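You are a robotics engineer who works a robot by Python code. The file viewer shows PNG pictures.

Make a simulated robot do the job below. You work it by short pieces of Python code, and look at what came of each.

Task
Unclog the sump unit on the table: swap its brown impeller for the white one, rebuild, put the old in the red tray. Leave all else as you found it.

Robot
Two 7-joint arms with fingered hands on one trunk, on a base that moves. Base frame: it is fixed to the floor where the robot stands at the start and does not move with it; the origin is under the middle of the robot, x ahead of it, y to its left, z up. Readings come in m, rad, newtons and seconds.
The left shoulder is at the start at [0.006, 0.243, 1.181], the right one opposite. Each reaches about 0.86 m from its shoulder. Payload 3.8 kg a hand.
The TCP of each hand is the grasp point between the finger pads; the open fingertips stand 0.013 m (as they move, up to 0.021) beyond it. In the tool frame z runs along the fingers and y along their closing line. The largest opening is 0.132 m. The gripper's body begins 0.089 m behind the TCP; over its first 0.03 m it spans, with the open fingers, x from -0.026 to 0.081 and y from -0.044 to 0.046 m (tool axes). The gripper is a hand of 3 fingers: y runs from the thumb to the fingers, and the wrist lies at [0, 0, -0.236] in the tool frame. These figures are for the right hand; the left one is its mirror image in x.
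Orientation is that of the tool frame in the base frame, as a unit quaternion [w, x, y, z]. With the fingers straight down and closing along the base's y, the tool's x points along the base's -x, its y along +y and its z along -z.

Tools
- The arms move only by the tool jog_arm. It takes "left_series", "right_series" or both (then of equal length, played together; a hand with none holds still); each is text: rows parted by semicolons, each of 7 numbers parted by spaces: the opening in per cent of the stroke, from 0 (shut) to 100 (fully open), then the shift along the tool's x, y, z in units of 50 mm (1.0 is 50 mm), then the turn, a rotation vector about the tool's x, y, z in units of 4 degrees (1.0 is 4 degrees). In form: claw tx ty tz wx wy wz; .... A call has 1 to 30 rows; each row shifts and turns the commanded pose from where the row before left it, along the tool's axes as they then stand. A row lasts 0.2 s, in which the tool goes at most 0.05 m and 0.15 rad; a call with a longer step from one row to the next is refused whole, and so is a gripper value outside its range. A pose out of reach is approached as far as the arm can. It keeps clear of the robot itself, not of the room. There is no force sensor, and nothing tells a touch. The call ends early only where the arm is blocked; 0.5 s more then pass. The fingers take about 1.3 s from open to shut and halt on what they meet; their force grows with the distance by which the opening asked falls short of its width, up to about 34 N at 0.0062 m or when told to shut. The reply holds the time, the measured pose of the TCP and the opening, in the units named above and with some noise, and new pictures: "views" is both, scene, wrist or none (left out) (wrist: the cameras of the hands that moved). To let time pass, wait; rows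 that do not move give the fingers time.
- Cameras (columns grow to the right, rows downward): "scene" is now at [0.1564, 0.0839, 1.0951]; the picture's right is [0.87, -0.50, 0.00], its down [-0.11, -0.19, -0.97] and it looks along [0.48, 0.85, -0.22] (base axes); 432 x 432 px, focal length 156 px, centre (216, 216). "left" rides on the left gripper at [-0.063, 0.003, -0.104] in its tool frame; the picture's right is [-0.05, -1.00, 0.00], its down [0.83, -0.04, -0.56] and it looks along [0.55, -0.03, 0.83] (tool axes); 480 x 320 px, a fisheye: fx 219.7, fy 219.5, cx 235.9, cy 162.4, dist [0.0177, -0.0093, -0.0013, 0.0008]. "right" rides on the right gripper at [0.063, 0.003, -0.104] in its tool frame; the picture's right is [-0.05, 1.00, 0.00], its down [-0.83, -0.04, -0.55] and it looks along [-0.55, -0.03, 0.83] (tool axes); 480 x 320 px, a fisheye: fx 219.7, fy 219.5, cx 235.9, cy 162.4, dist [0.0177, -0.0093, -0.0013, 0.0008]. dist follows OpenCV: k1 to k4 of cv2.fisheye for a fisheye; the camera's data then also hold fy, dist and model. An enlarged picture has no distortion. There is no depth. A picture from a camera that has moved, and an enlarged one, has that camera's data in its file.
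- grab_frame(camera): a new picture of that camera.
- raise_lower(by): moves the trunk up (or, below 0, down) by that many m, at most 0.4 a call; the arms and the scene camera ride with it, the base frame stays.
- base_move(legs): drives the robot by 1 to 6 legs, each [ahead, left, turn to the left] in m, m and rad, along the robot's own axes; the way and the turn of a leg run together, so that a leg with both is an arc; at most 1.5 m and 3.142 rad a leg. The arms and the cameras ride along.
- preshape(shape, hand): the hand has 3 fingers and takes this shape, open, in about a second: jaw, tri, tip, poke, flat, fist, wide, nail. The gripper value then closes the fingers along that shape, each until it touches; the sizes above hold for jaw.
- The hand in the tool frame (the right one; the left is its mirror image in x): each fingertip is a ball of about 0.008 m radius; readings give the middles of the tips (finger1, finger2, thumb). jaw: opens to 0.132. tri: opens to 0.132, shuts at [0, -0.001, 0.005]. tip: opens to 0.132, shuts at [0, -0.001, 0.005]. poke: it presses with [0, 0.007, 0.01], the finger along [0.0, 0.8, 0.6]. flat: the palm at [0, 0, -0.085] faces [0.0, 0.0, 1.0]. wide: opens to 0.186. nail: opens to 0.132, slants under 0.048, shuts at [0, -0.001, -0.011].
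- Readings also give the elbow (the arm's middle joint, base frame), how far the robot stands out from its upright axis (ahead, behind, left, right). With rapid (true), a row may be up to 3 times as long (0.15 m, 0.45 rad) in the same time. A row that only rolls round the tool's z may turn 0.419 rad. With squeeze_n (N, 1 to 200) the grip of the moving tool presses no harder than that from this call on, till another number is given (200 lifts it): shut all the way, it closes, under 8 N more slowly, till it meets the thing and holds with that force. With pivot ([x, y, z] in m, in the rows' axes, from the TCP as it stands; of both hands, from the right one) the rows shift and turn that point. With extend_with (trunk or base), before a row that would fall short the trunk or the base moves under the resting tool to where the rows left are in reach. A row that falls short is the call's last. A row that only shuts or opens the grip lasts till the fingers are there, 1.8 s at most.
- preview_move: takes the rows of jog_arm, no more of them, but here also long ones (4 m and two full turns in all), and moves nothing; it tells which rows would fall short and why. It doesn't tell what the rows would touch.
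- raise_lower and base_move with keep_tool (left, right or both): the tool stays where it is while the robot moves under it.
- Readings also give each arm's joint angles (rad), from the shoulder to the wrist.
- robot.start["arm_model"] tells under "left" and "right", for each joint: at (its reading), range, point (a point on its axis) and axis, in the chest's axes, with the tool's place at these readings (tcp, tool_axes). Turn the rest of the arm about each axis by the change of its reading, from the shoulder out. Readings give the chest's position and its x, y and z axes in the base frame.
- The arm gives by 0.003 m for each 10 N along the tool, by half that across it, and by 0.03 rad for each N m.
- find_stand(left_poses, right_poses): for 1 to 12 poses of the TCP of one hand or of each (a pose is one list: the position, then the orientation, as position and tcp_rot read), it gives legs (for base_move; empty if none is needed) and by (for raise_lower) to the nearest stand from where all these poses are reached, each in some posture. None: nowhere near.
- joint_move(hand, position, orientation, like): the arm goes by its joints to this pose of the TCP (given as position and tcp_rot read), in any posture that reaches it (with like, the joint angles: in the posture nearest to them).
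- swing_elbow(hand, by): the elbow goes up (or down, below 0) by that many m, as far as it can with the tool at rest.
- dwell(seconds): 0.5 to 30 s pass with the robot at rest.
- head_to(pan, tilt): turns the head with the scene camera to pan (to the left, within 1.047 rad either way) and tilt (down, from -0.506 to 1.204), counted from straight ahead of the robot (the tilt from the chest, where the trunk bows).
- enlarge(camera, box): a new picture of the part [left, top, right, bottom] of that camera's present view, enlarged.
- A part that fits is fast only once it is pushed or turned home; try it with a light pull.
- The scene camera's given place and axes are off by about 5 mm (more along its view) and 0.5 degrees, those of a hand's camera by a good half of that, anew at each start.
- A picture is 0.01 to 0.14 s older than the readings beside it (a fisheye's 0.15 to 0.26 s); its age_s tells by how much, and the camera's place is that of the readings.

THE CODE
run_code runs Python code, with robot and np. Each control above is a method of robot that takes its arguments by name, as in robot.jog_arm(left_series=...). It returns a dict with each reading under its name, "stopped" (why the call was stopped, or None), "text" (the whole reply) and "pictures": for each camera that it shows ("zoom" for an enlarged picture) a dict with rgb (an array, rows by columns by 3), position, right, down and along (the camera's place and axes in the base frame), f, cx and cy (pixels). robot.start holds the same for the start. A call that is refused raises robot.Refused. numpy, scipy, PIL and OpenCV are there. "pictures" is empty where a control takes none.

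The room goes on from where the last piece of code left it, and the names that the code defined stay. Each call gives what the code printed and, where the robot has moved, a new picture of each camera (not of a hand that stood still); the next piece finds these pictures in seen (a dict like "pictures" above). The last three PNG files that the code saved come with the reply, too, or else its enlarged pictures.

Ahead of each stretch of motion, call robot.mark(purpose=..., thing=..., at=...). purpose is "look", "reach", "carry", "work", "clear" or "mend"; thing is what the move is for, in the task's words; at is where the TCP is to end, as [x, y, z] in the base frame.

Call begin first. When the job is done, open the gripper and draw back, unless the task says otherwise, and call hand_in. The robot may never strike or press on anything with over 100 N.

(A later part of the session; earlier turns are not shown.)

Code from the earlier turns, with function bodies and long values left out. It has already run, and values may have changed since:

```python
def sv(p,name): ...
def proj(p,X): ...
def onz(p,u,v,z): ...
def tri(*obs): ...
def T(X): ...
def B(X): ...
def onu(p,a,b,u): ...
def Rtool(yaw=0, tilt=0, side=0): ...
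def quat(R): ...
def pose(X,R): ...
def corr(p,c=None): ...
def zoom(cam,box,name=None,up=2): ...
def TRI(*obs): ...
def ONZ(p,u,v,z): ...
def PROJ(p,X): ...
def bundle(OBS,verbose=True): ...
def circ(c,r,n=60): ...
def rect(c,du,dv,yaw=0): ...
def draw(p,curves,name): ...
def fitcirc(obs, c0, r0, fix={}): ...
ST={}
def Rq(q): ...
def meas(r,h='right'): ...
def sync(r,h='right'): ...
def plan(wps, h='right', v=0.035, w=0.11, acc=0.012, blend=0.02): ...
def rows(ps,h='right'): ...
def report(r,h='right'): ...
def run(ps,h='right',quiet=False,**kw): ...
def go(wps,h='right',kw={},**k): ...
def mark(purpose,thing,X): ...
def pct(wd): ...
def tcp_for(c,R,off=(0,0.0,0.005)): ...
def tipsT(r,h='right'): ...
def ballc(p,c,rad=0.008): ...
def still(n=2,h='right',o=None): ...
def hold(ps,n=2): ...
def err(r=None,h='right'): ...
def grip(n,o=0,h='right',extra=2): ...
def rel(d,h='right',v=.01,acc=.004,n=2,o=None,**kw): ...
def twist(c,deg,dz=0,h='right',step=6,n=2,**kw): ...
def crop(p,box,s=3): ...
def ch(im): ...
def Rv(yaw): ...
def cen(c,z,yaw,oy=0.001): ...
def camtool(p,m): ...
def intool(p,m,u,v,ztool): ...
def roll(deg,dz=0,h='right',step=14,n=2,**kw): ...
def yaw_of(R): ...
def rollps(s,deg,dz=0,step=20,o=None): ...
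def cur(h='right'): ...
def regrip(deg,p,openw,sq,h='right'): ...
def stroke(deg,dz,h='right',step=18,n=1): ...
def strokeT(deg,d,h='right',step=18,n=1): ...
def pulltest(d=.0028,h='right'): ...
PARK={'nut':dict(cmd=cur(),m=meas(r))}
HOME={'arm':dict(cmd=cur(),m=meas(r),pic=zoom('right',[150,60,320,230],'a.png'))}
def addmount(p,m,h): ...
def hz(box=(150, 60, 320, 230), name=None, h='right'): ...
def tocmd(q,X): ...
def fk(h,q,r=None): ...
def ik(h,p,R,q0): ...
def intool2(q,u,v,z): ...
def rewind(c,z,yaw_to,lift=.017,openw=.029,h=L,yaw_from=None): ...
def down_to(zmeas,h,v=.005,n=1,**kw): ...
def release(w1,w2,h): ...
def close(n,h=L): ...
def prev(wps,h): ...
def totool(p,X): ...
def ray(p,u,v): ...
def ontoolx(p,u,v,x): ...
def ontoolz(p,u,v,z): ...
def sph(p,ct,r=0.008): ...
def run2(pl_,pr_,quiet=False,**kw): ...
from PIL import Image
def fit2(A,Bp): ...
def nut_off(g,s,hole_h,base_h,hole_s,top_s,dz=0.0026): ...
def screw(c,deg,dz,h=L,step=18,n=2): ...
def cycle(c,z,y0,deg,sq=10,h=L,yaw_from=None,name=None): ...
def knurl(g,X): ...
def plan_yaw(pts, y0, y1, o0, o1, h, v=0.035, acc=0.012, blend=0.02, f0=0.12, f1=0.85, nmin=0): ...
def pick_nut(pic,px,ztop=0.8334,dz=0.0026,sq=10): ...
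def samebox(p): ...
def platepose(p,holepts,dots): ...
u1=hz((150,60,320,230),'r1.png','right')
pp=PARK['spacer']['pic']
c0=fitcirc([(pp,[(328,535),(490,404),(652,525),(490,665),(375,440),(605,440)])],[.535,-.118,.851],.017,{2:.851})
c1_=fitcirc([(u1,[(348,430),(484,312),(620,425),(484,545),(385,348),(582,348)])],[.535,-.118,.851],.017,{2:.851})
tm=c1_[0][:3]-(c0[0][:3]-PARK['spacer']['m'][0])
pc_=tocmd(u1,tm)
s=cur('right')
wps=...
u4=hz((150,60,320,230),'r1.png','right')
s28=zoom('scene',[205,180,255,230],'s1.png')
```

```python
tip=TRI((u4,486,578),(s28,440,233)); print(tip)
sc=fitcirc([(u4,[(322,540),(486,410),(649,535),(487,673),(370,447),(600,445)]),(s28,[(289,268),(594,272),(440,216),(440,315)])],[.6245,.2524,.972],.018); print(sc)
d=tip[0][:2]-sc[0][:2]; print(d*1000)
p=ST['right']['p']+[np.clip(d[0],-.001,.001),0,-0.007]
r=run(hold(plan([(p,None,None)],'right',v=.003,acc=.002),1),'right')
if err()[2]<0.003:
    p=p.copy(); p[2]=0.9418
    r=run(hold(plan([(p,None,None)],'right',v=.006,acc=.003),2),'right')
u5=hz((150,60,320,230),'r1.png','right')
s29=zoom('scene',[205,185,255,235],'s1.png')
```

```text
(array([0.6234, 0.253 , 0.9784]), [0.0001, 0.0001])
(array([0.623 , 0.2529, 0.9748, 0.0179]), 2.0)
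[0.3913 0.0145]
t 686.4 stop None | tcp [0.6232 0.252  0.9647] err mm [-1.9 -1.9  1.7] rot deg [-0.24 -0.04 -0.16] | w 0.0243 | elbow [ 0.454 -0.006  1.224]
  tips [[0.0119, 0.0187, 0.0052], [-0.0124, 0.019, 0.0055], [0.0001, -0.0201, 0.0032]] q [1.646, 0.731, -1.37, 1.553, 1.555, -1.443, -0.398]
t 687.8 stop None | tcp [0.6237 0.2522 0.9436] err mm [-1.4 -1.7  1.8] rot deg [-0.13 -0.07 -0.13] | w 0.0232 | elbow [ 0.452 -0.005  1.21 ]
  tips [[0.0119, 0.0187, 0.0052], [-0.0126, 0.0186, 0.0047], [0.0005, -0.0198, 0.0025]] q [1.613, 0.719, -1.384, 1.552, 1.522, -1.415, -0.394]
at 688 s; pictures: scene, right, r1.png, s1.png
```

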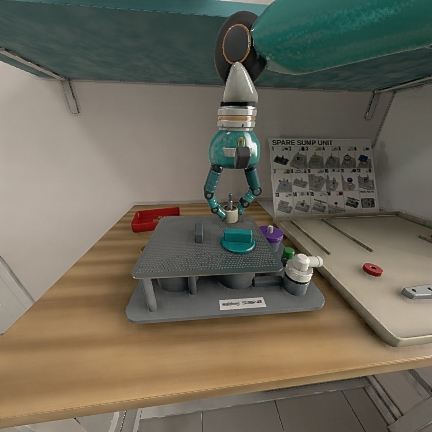

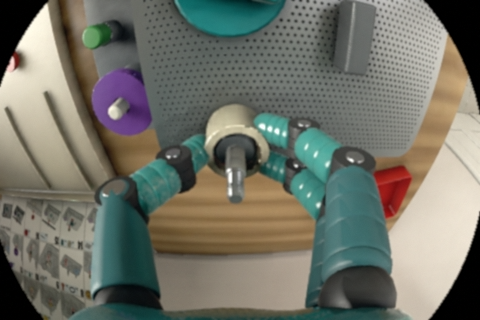

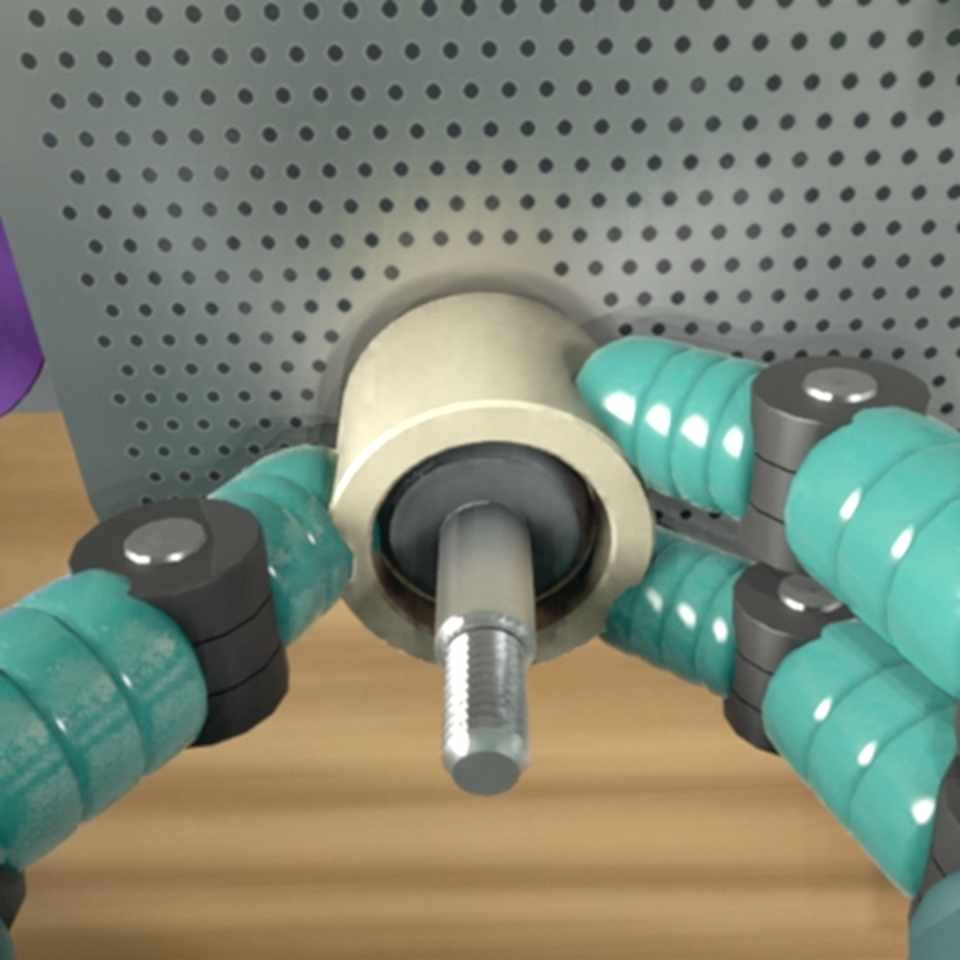

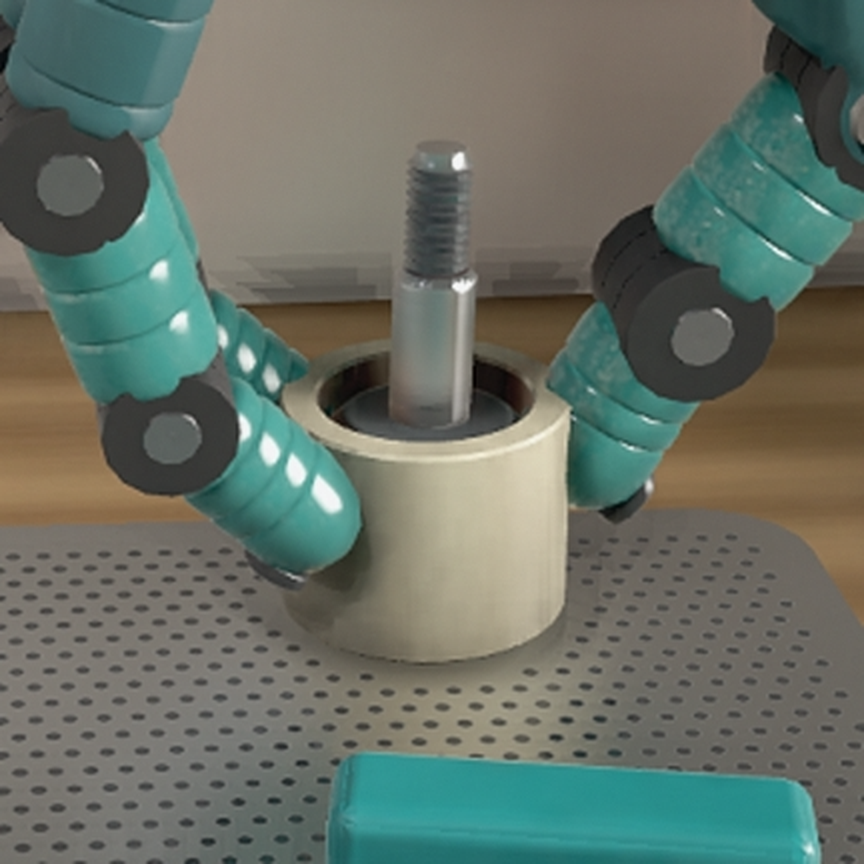

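```python
pA=PARK['arm']['cmd'][0]; print(pA,PARK['arm']['m'][0],yaw_of(PARK['arm']['cmd'][1]),HOME['arm']['cmd'][0],HOME['arm']['m'][0],yaw_of(HOME['arm']['cmd'][1]),PARK['arm']['pic']['f'],HOME['arm']['pic']['f'])
mark('reach','spray arm',[pA[0],pA[1],0.837])
s=cur('right'); run([(s[0],s[1],pct(.034)),(s[0]+[0,0,.001],s[1],pct(.046))],'right',quiet=True)
r=run(hold(plan([((0.621,0.2537,0.972),None,pct(.048)),((0.575,0.25,0.975),None,None)],'right',v=.02,acc=.008,blend=.008),0),'right',quiet=True)
s30=zoom('scene',[205,185,255,235],'s1.png')
Image.fromarray(np.hstack([HOME['arm']['pic']['rgb'],PARK['arm']['pic']['rgb']])).save('cmp.png')
```

```text
[ 0.477 -0.205  0.835] [ 0.4758 -0.206   0.837 ] -90.0 [0.6235 0.254  0.9565] [0.6229 0.2507 0.9582] -91.7 1092.2 1092.2
at 691 s; pictures: scene, right, s1.png, cmp.png
```

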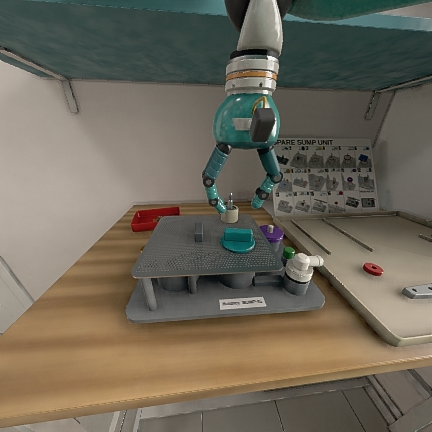

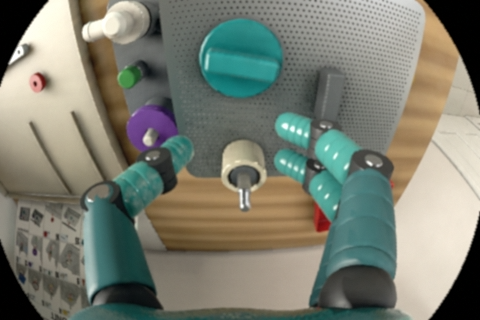

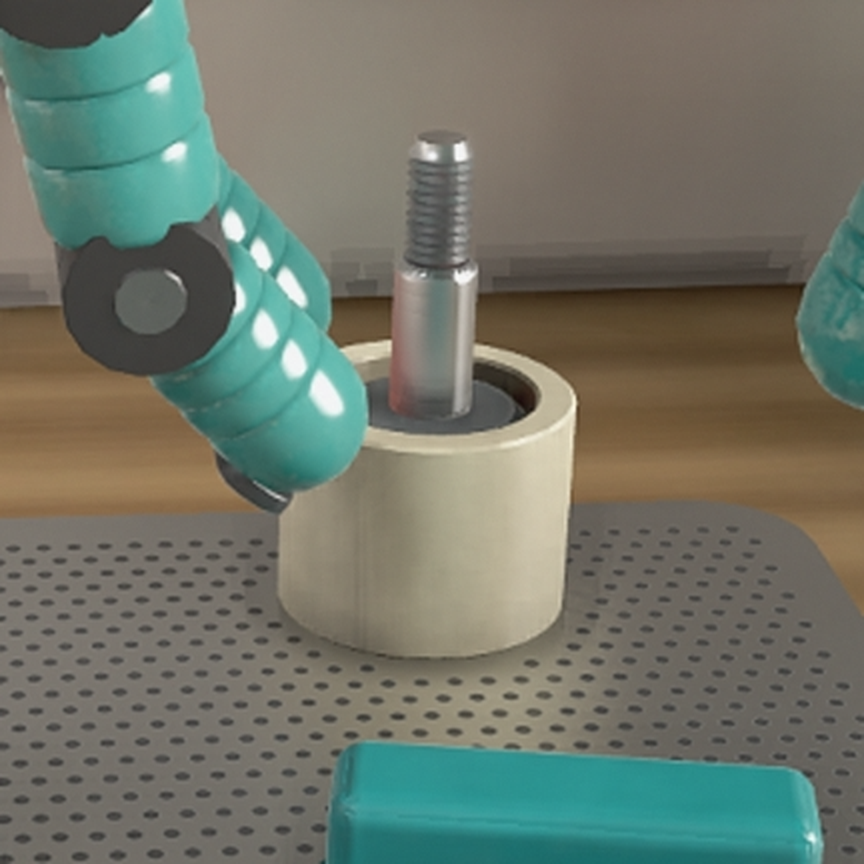

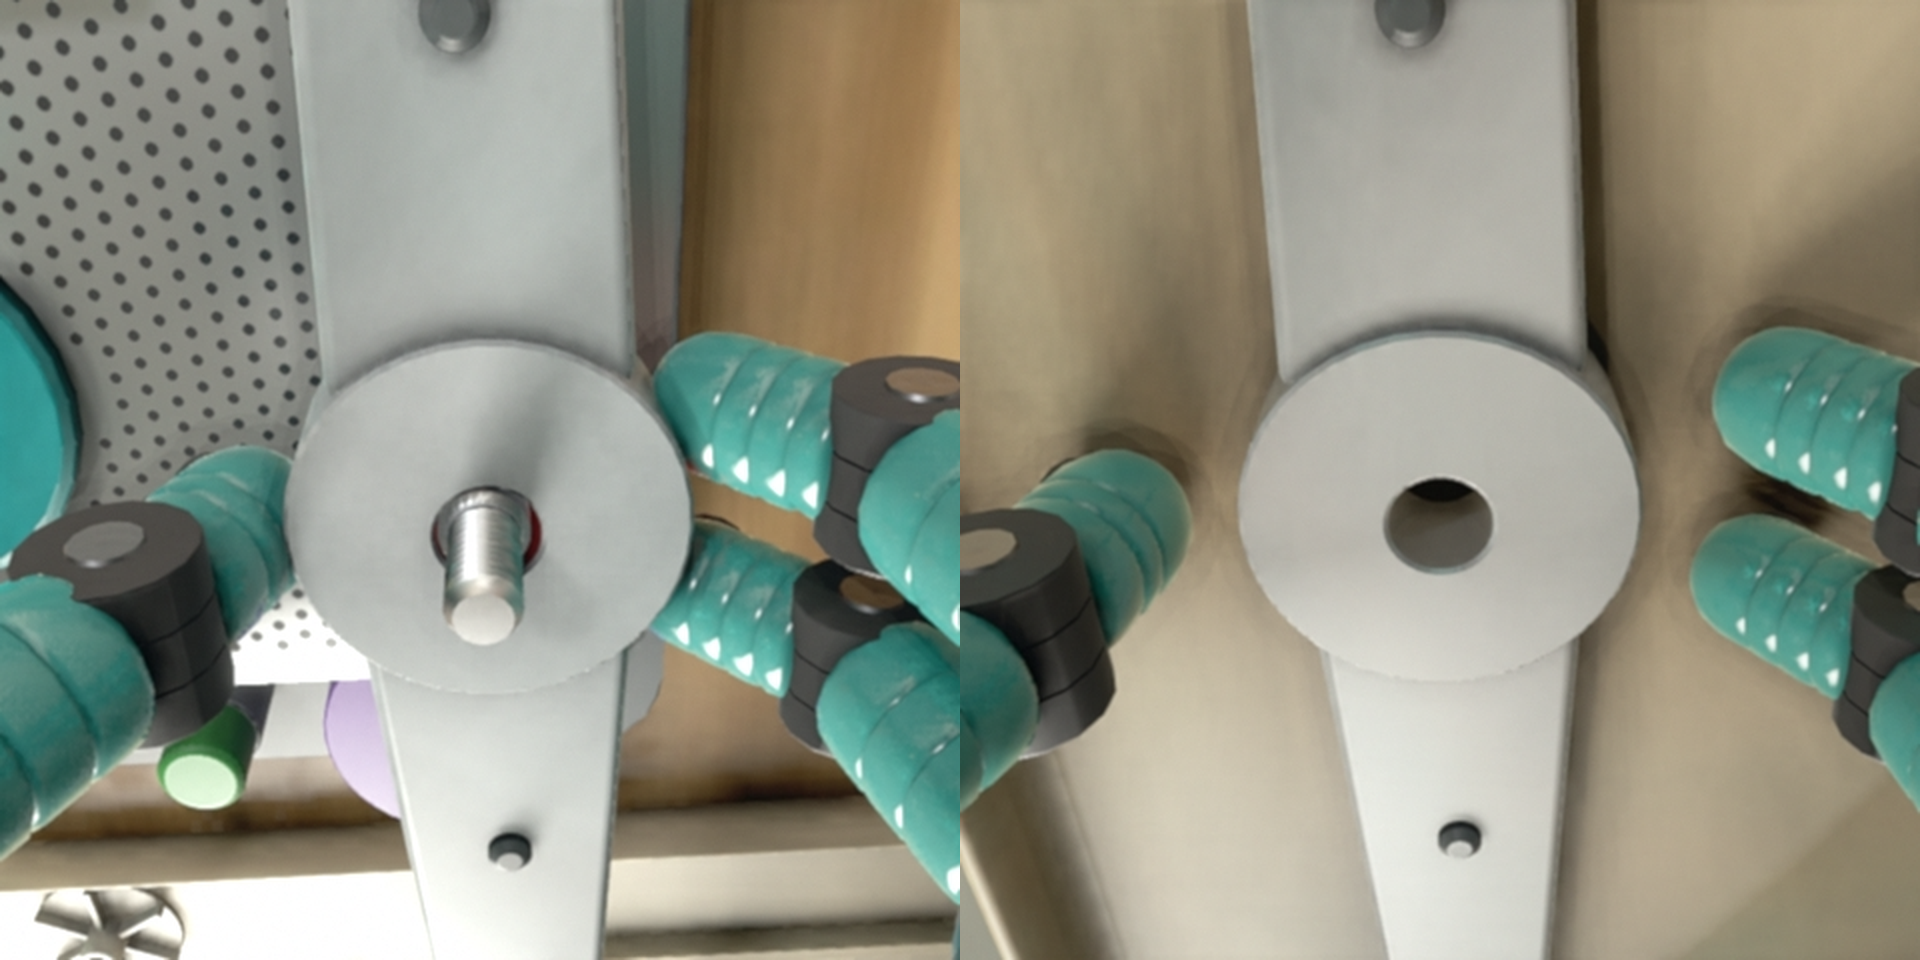

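```python
wps=[((0.54,0.11,0.968),Rtool(-22,4),pct(.05)),((0.49,-0.13,0.93),Rtool(-75,1),pct(.055)),((pA[0],pA[1],0.90),Rv(-90),pct(.056)),((pA[0],pA[1],0.862),Rv(-90),None)]
r=run(hold(plan(wps,'right',v=.042,w=.145,acc=.012,blend=.03),3),'right')
a1=hz((150,60,320,230),'r1.png','right')
```

```text
t 694.8 stop None | tcp [ 0.4749 -0.208   0.8635] err mm [-2.1 -3.   1.5] rot deg [-0.28  0.23  0.1 ] | w 0.0558 | elbow [ 0.217 -0.229  1.246]
  tips [[0.012, 0.0357, 0.0048], [-0.0123, 0.0348, 0.0059], [0.0002, -0.0358, 0.0028]] q [1.112, 1.742, -1.468, 1.717, 1.74, -1.044, 0.194]
at 695 s; pictures: scene, right, r1.png
```

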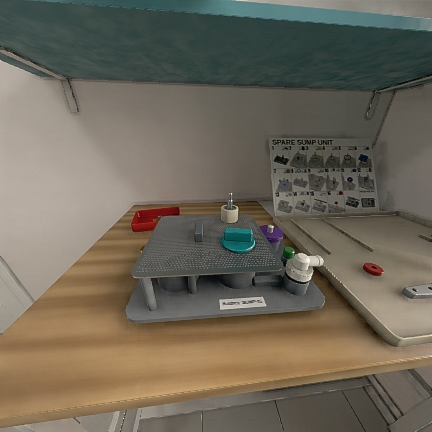

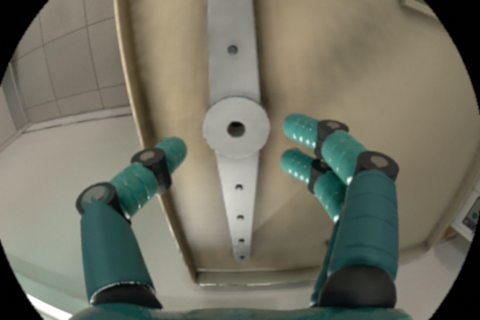

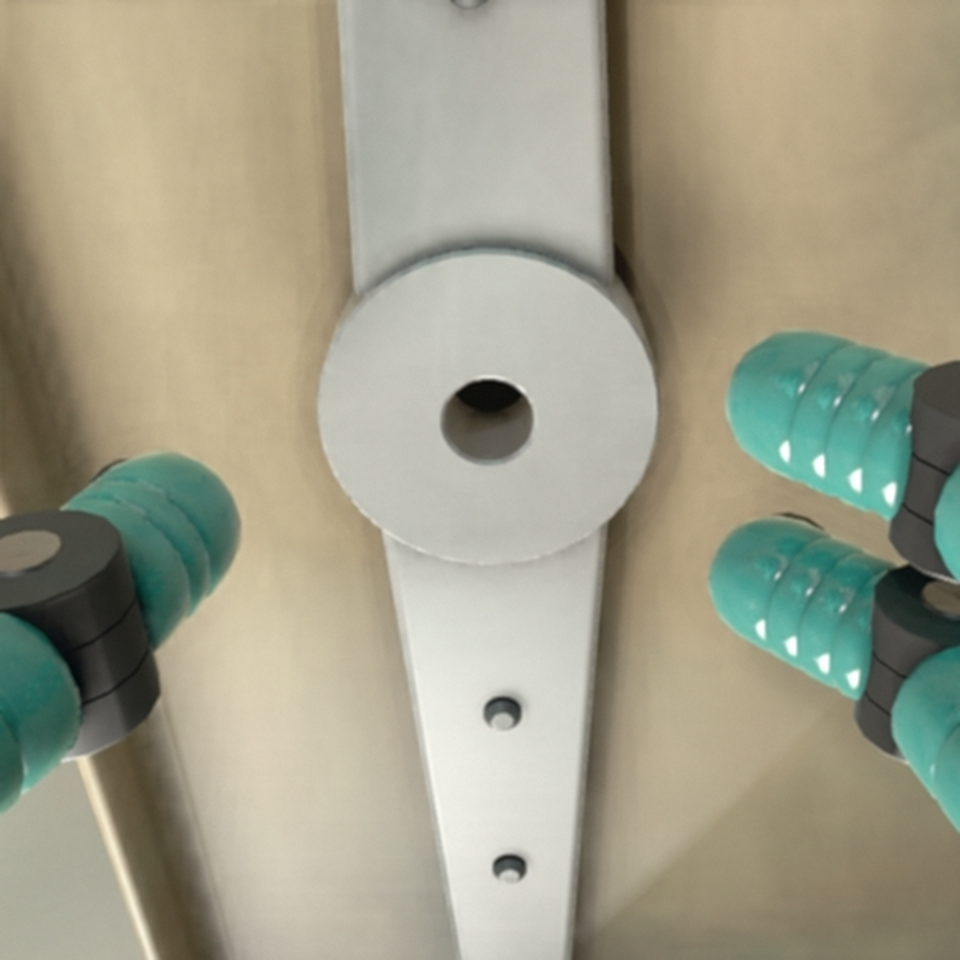

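```python
ha=ONZ(a1,487,420,0.8385); print(ha,totool(a1,ha))
hh=HOME['arm']['pic']; hh=dict(hh); hh.setdefault('m',HOME['arm']['m']); h0=ONZ(hh,487,535,0.9603); print('home',h0,totool(hh,h0))
pa=tocmd(a1,ha)-T(Rv(-90)@np.array([0,0.0025,0])); pa[2]=0.8388-0.0015; print(pa)
r=run(hold(plan([(pa,None,pct(.054))],'right',v=.012,acc=.005),1),'right')
r=run([(ST['right']['p'],ST['right']['R'],0)]*4,'right',squeeze_n=18)
a2=hz((150,60,320,230),'r0.png','right')
mark('carry','spray arm',[0.6235,0.2515,0.96])
r=rel([0,0,.025],'right',v=.01,acc=.004,n=1)
a3=hz((150,60,320,230),'r1.png','right')
```

```text
[ 0.476  -0.2068  0.8385] [0.0013 0.0012 0.025 ]
home [0.624  0.2509 0.9603] [ 0.0003  0.0011 -0.0021]
[ 0.4756 -0.2039  0.8373]
t 695.9 stop None | tcp [ 0.4739 -0.2064  0.8389] err mm [-1.7 -2.5  1.6] rot deg [-0.28  0.23  0.2 ] | w 0.0552 | elbow [ 0.228 -0.228  1.24 ]
  tips [[0.0123, 0.0348, 0.0043], [-0.0123, 0.0348, 0.0059], [0.0002, -0.0358, 0.0028]] q [1.138, 1.712, -1.555, 1.703, 1.728, -0.977, 0.201]
t 697.6 stop None | tcp [ 0.4737 -0.2064  0.839 ] err mm [-1.8 -2.6  1.7] rot deg [-0.38  0.16  0.2 ] | w 0.0377 | elbow [ 0.228 -0.228  1.24 ]
  tips [[0.0126, 0.0267, 0.005], [-0.0129, 0.0251, 0.004], [-0.0002, -0.0271, 0.003]] q [1.138, 1.712, -1.553, 1.703, 1.728, -0.977, 0.201]
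t 698.9 stop None | tcp [ 0.4742 -0.2064  0.8644] err mm [-1.4 -2.6  2.1] rot deg [-0.38  0.16  0.1 ] | w 0.0377 | elbow [ 0.217 -0.227  1.252]
  tips [[0.0126, 0.0267, 0.005], [-0.0129, 0.0251, 0.004], [-0.0002, -0.0271, 0.003]] q [1.166, 1.754, -1.525, 1.733, 1.744, -1.033, 0.199]
at 699 s; pictures: scene, right, r0.png, r1.png
```

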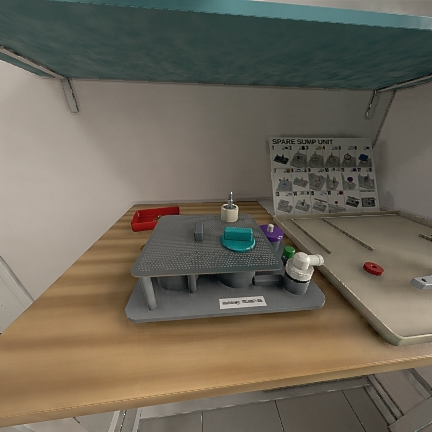

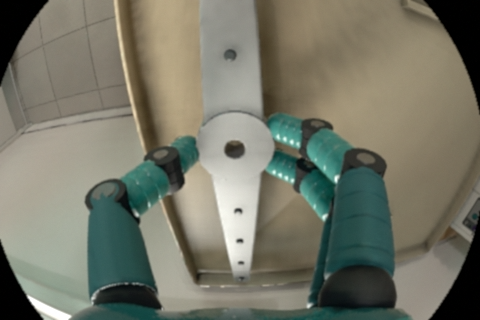

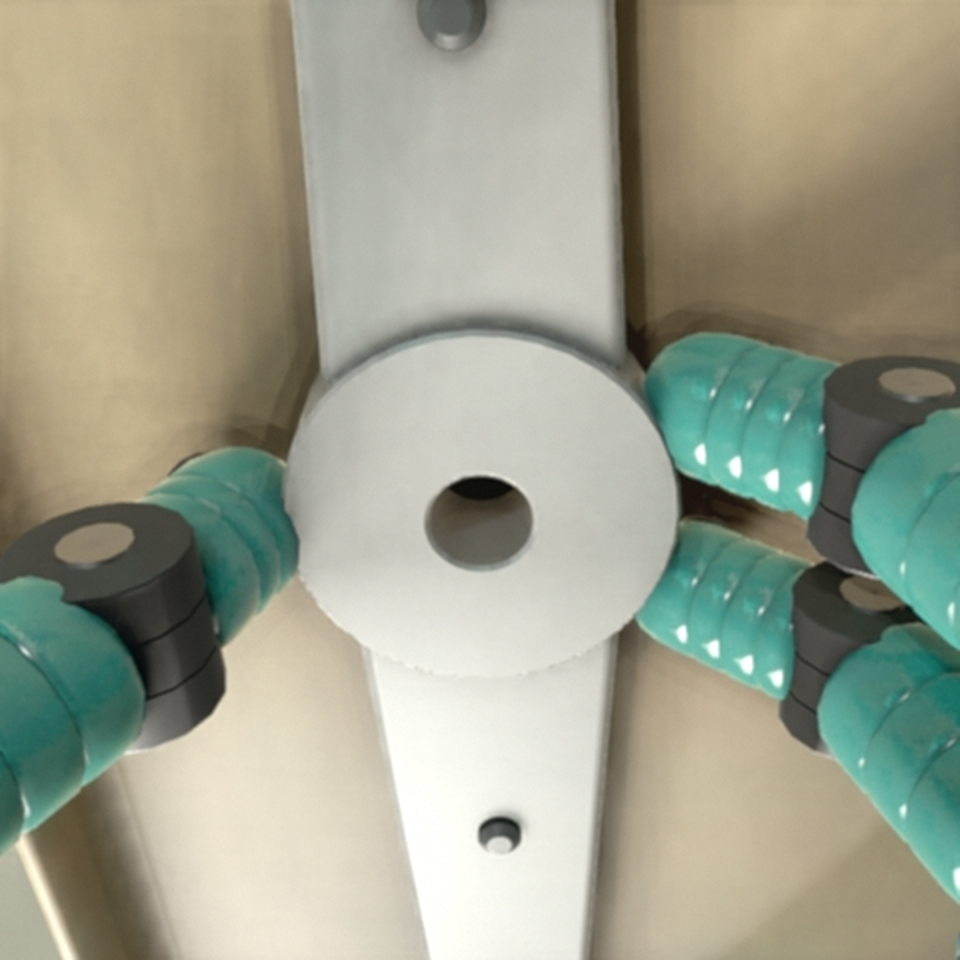

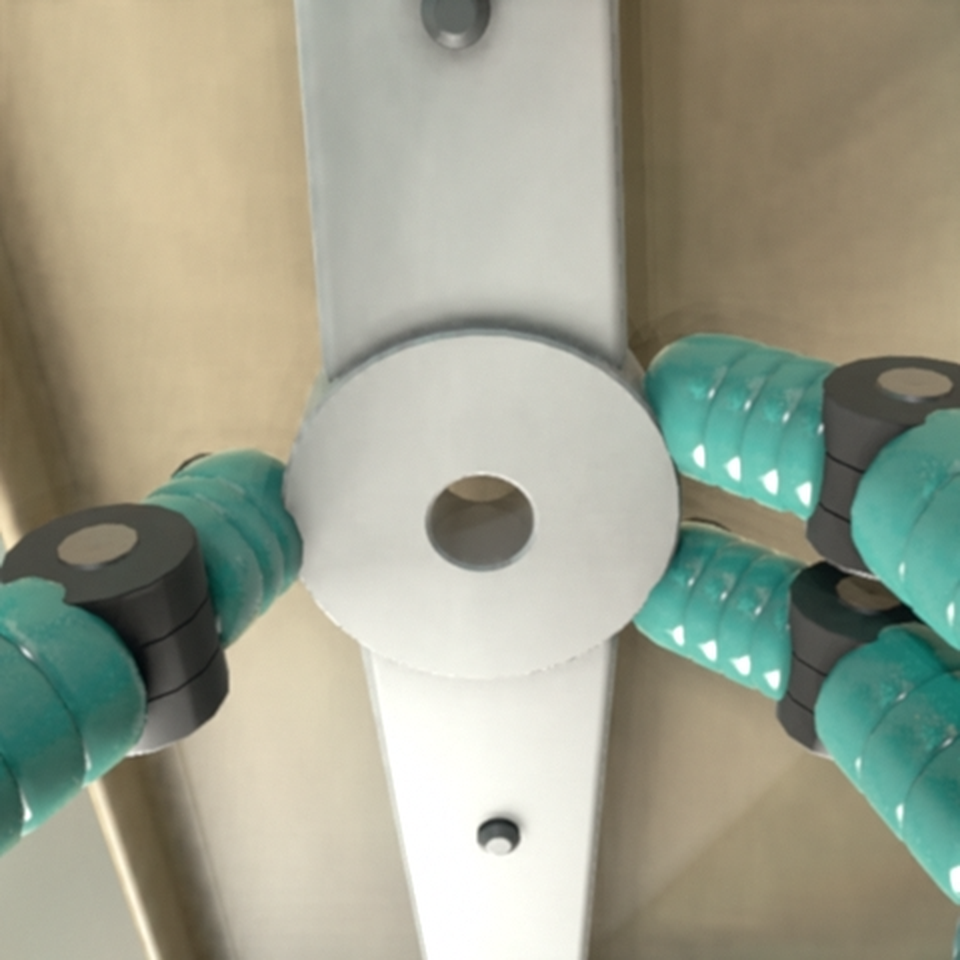

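```python
s=cur('right')
wps=[((0.485,-0.19,0.94),None,None),((0.52,-0.06,0.985),None,None),((0.59,0.18,0.997),Rv(-91.5),None),((0.6245,0.2545,0.9965),Rv(-91.7),None)]
r=run(hold(plan(wps,'right',v=.035,acc=.008,blend=.035),3),'right')
a4=hz((150,60,320,230),'r1.png','right')
s31=zoom('scene',[200,160,260,220],'s1.png')
```

```text
t 703.6 stop None | tcp [0.624  0.252  0.9978] err mm [-0.5 -2.5  1.3] rot deg [-0.23 -0.28  0.15] | w 0.0377 | elbow [0.459 0.006 1.244]
  tips [[0.0126, 0.0267, 0.005], [-0.0123, 0.024, 0.0042], [-0.0002, -0.0271, 0.003]] q [1.717, 0.712, -1.367, 1.433, 1.707, -1.529, 1.105]
at 704 s; pictures: scene, right, r1.png, s1.png
```

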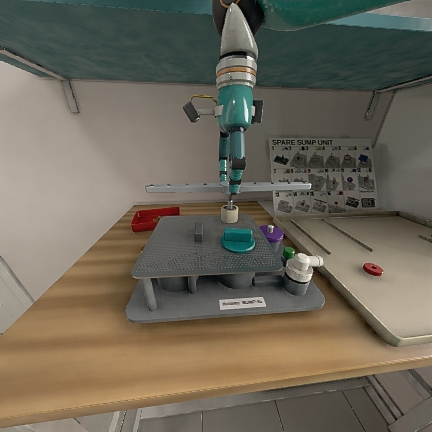

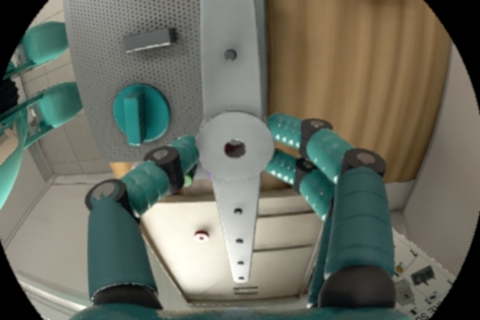

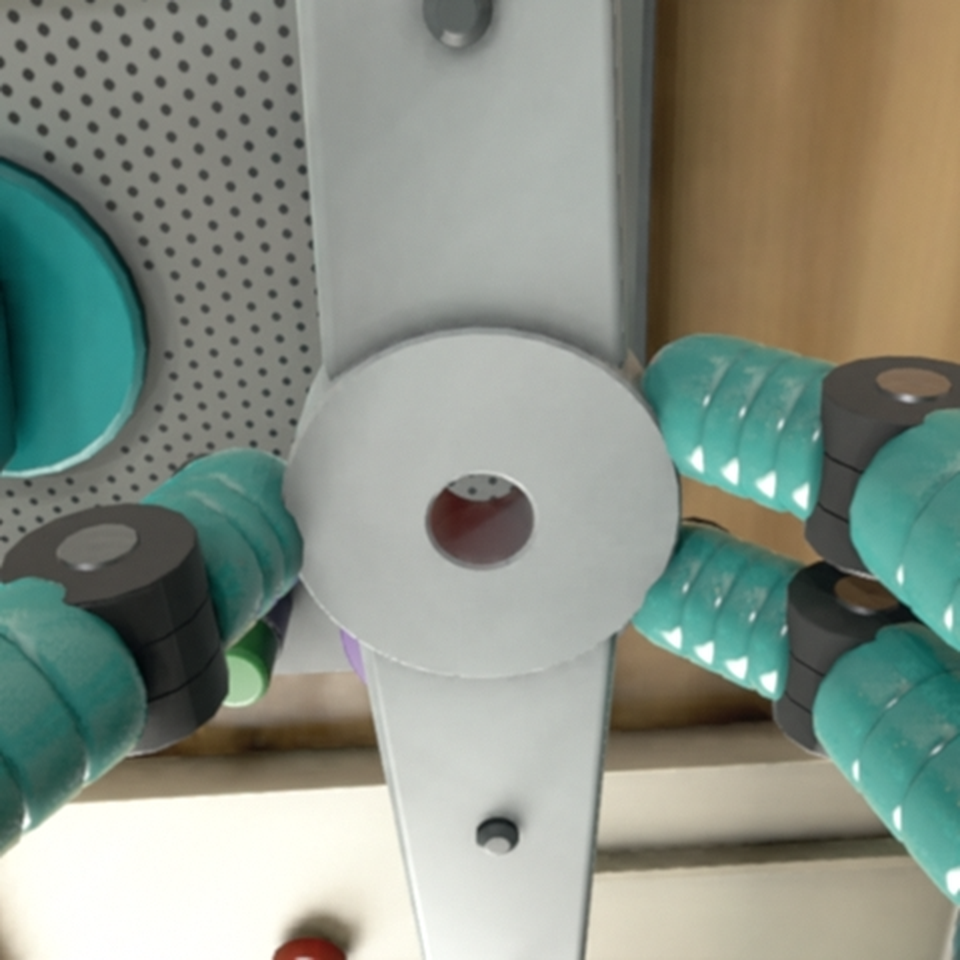

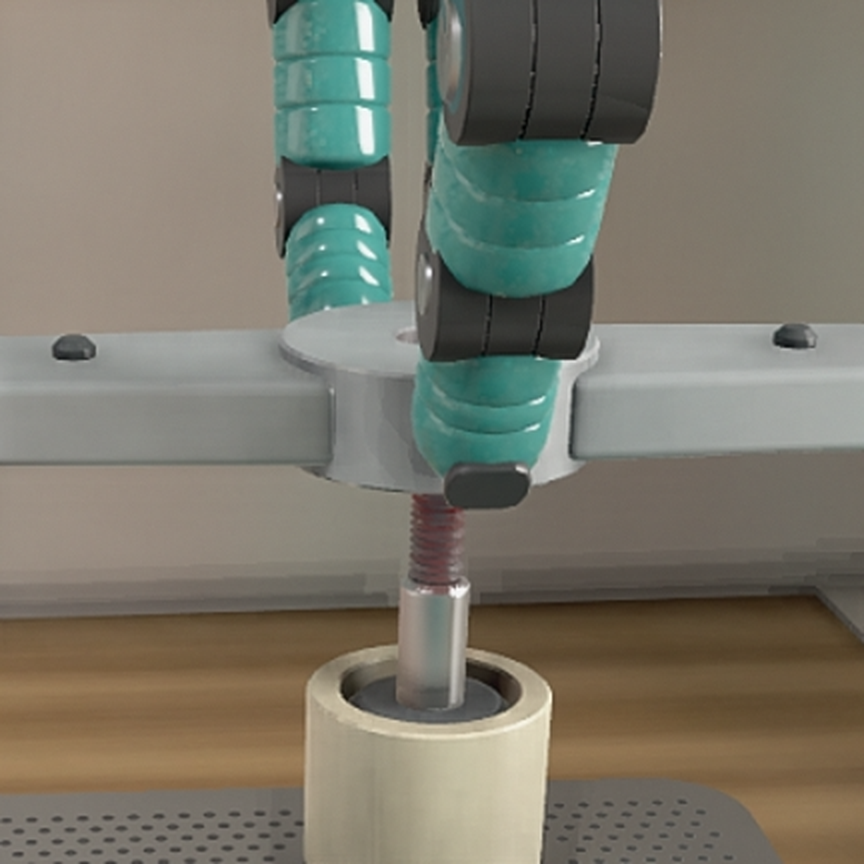

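```python
r=rel([0,-0.0003,-0.009],'right',v=.003,acc=.002,n=1)
if err()[2]<0.003:
    r=rel([0,0,-0.0105],'right',v=.004,acc=.003,n=2)
a5=hz((195,110,275,190),'r1.png','right')
```

```text
t 704.7 stop None | tcp [0.6236 0.2526 0.9884] err mm [-0.9 -1.6  0.9] rot deg [-0.23 -0.28  0.15] | w 0.0377 | elbow [0.457 0.006 1.235]
  tips [[0.0126, 0.0267, 0.005], [-0.0123, 0.024, 0.0042], [-0.0002, -0.0271, 0.003]] q [1.703, 0.709, -1.372, 1.438, 1.695, -1.517, 1.108]
t 706.0 stop None | tcp [0.6236 0.2526 0.9773] err mm [-0.9 -1.6  0.3] rot deg [-0.23 -0.28 -0.01] | w 0.0377 | elbow [0.453 0.006 1.233]
  tips [[0.0126, 0.0267, 0.005], [-0.0123, 0.024, 0.0042], [-0.0002, -0.0271, 0.003]] q [1.686, 0.703, -1.377, 1.44, 1.681, -1.501, 1.11]
at 706 s; pictures: scene, right, r1.png
```

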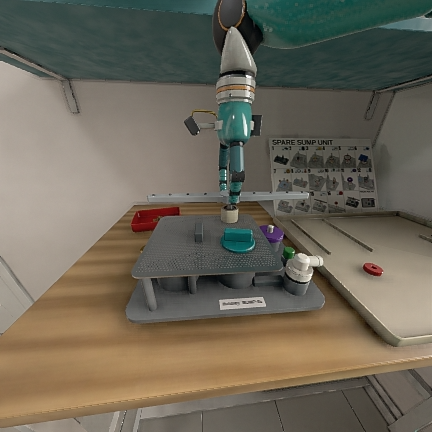

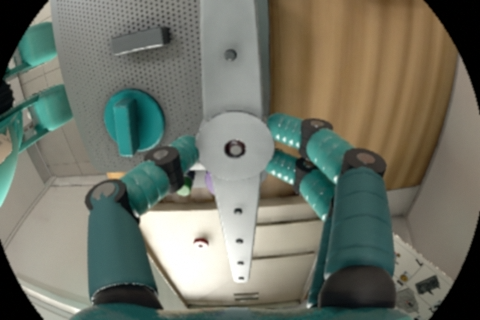

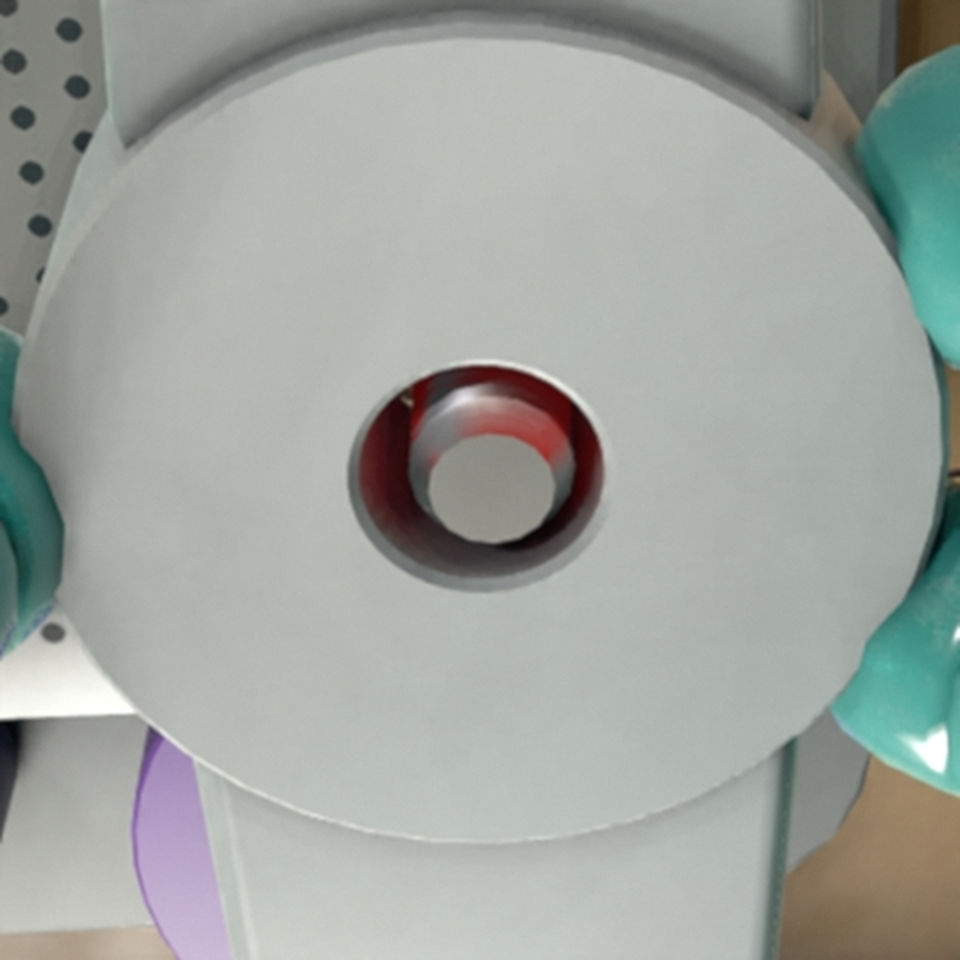

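```python
p=ST['right']['p']+[0.0005,-0.0002,0]
r=run(hold(plan([(p+[0,0,-.006],None,None)],'right',v=.003,acc=.002),0),'right')
p[2]=0.958
r=run(hold(plan([(p,None,None)],'right',v=.004,acc=.003),3),'right')
a6=hz((150,60,320,230),'r1.png','right')
s32=zoom('scene',[200,180,260,240],'s1.png')
```

```text
t 706.9 stop None | tcp [0.624  0.2533 0.9712] err mm [-1.  -0.7  0.2] rot deg [-0.23 -0.28 -0.01] | w 0.0348 | elbow [0.456 0.001 1.226]
  tips [[0.0125, 0.0235, 0.0051], [-0.012, 0.0215, 0.004], [0.0001, -0.0252, 0.003]] q [1.677, 0.702, -1.381, 1.44, 1.672, -1.492, 1.11]
t 708.4 stop None | tcp [0.6252 0.2528 0.9615] err mm [ 0.2 -1.2  3.5] rot deg [ 0.    0.   -0.01] | w 0.033 | elbow [0.458 0.004 1.222]
  tips [[0.0119, 0.0229, 0.0037], [-0.0121, 0.021, 0.0043], [0.0001, -0.0253, 0.0032]] q [1.658, 0.695, -1.384, 1.433, 1.662, -1.48, 1.105]
at 708 s; pictures: scene, right, r1.png, s1.png
```

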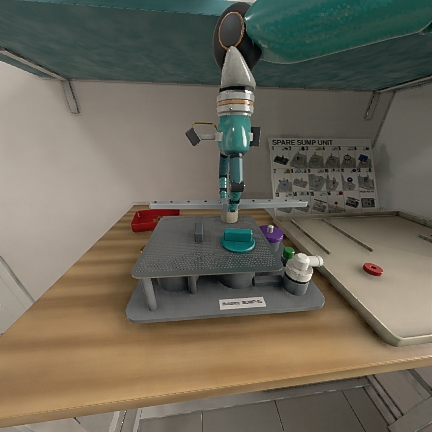

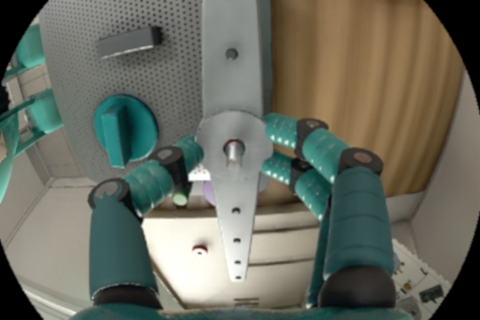

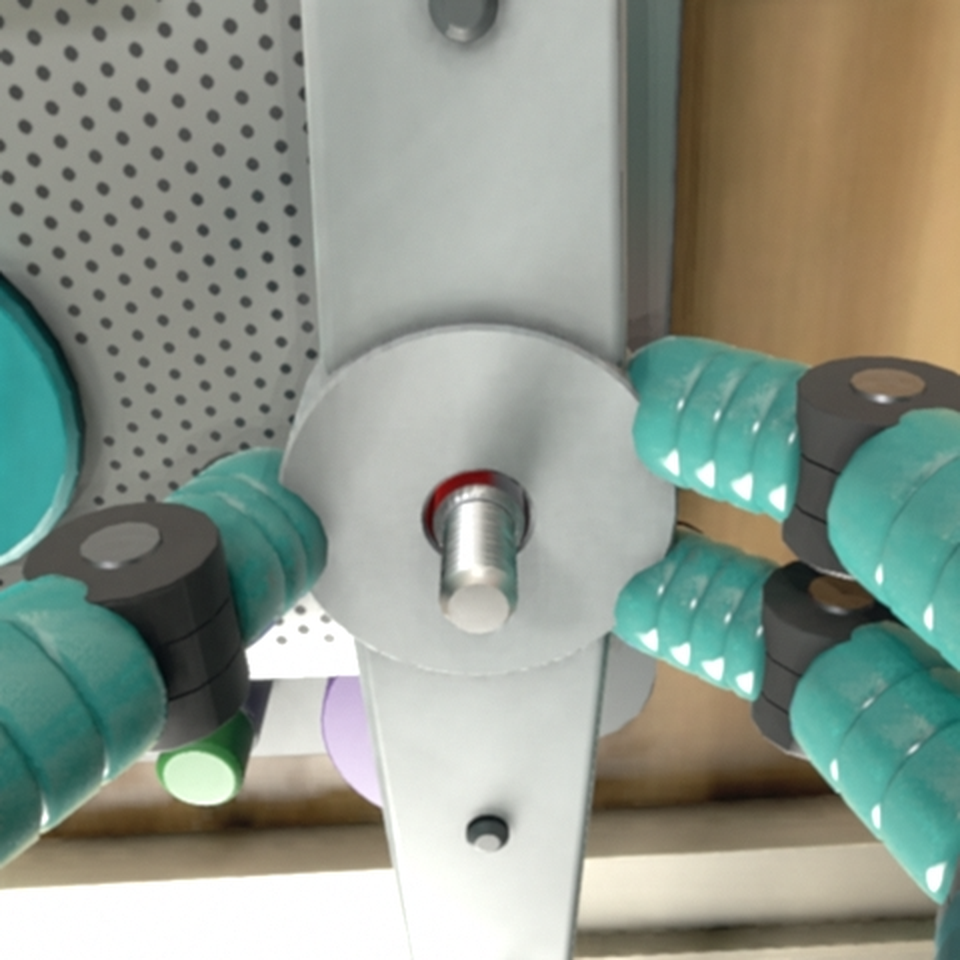

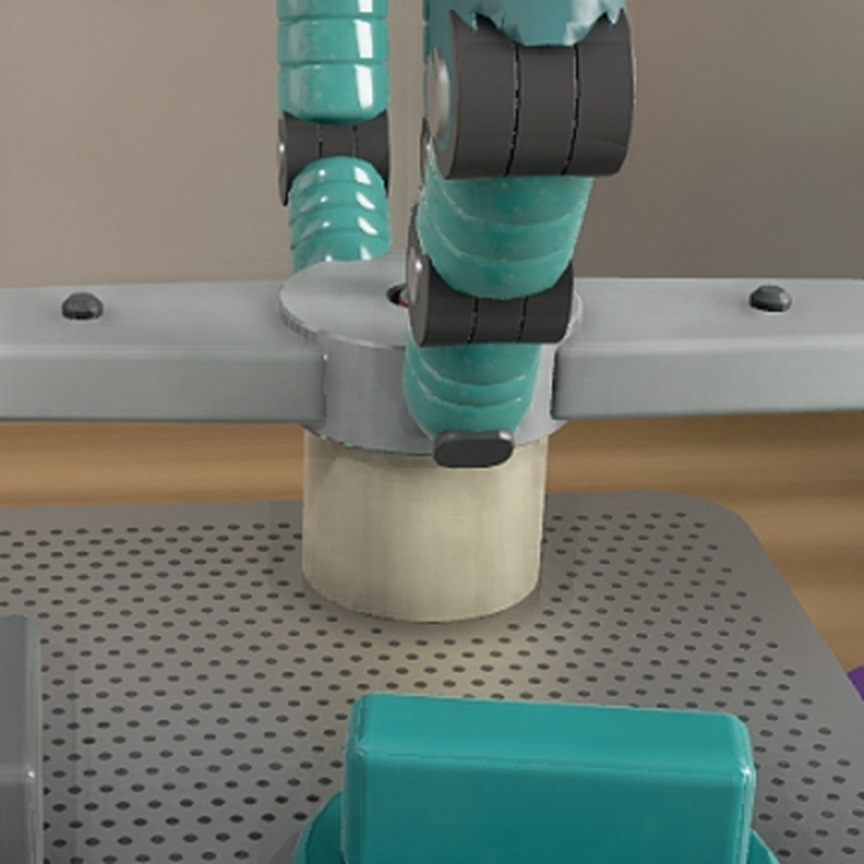

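```python
pR=PARK['nut']['cmd'][0]; print(pR,PARK['nut']['m'][0],PARK['nut']['pic']['f'])
mark('reach','red nut',[pR[0],pR[1],0.8403])
s=cur('right'); run([(s[0]+[0,0,.001],s[1],pct(.042)),(s[0]+[0,0,.002],s[1],pct(.052))],'right',quiet=True)
wps=[((0.6245,0.254,0.988),None,pct(.054)),((0.615,0.19,0.99),Rv(-88),None),((0.55,0.03,0.955),Rv(-25),pct(.048)),((pR[0],pR[1],0.905),Rv(15),pct(.044)),((pR[0],pR[1],0.865),Rv(20),None)]
r=run(hold(plan(wps,'right',v=.038,w=.145,acc=.01,blend=.012),3),'right')
b1=hz((150,60,320,230),'r1.png','right')
s33=zoom('scene',[135,160,325,260],'s1.png')
Image.fromarray(PARK['nut']['pic']['rgb']).save('cmp.png')
```

```text
[ 0.535  -0.035   0.8385] [ 0.5349 -0.0361  0.8403] 1116.8
t 714.1 stop None | tcp [ 0.533  -0.037   0.8685] err mm [-2.  -2.   3.5] rot deg [ 0.12  0.22 -0.4 ] | w 0.0436 | elbow [ 0.304 -0.197  1.209]
  tips [[0.0127, 0.03, 0.0058], [-0.0121, 0.0311, 0.0061], [0.0002, -0.0315, 0.0044]] q [1.239, 1.436, -1.382, 1.866, 1.557, -1.213, -1.203]
at 714 s; pictures: scene, right, r1.png, s1.png, cmp.png
```

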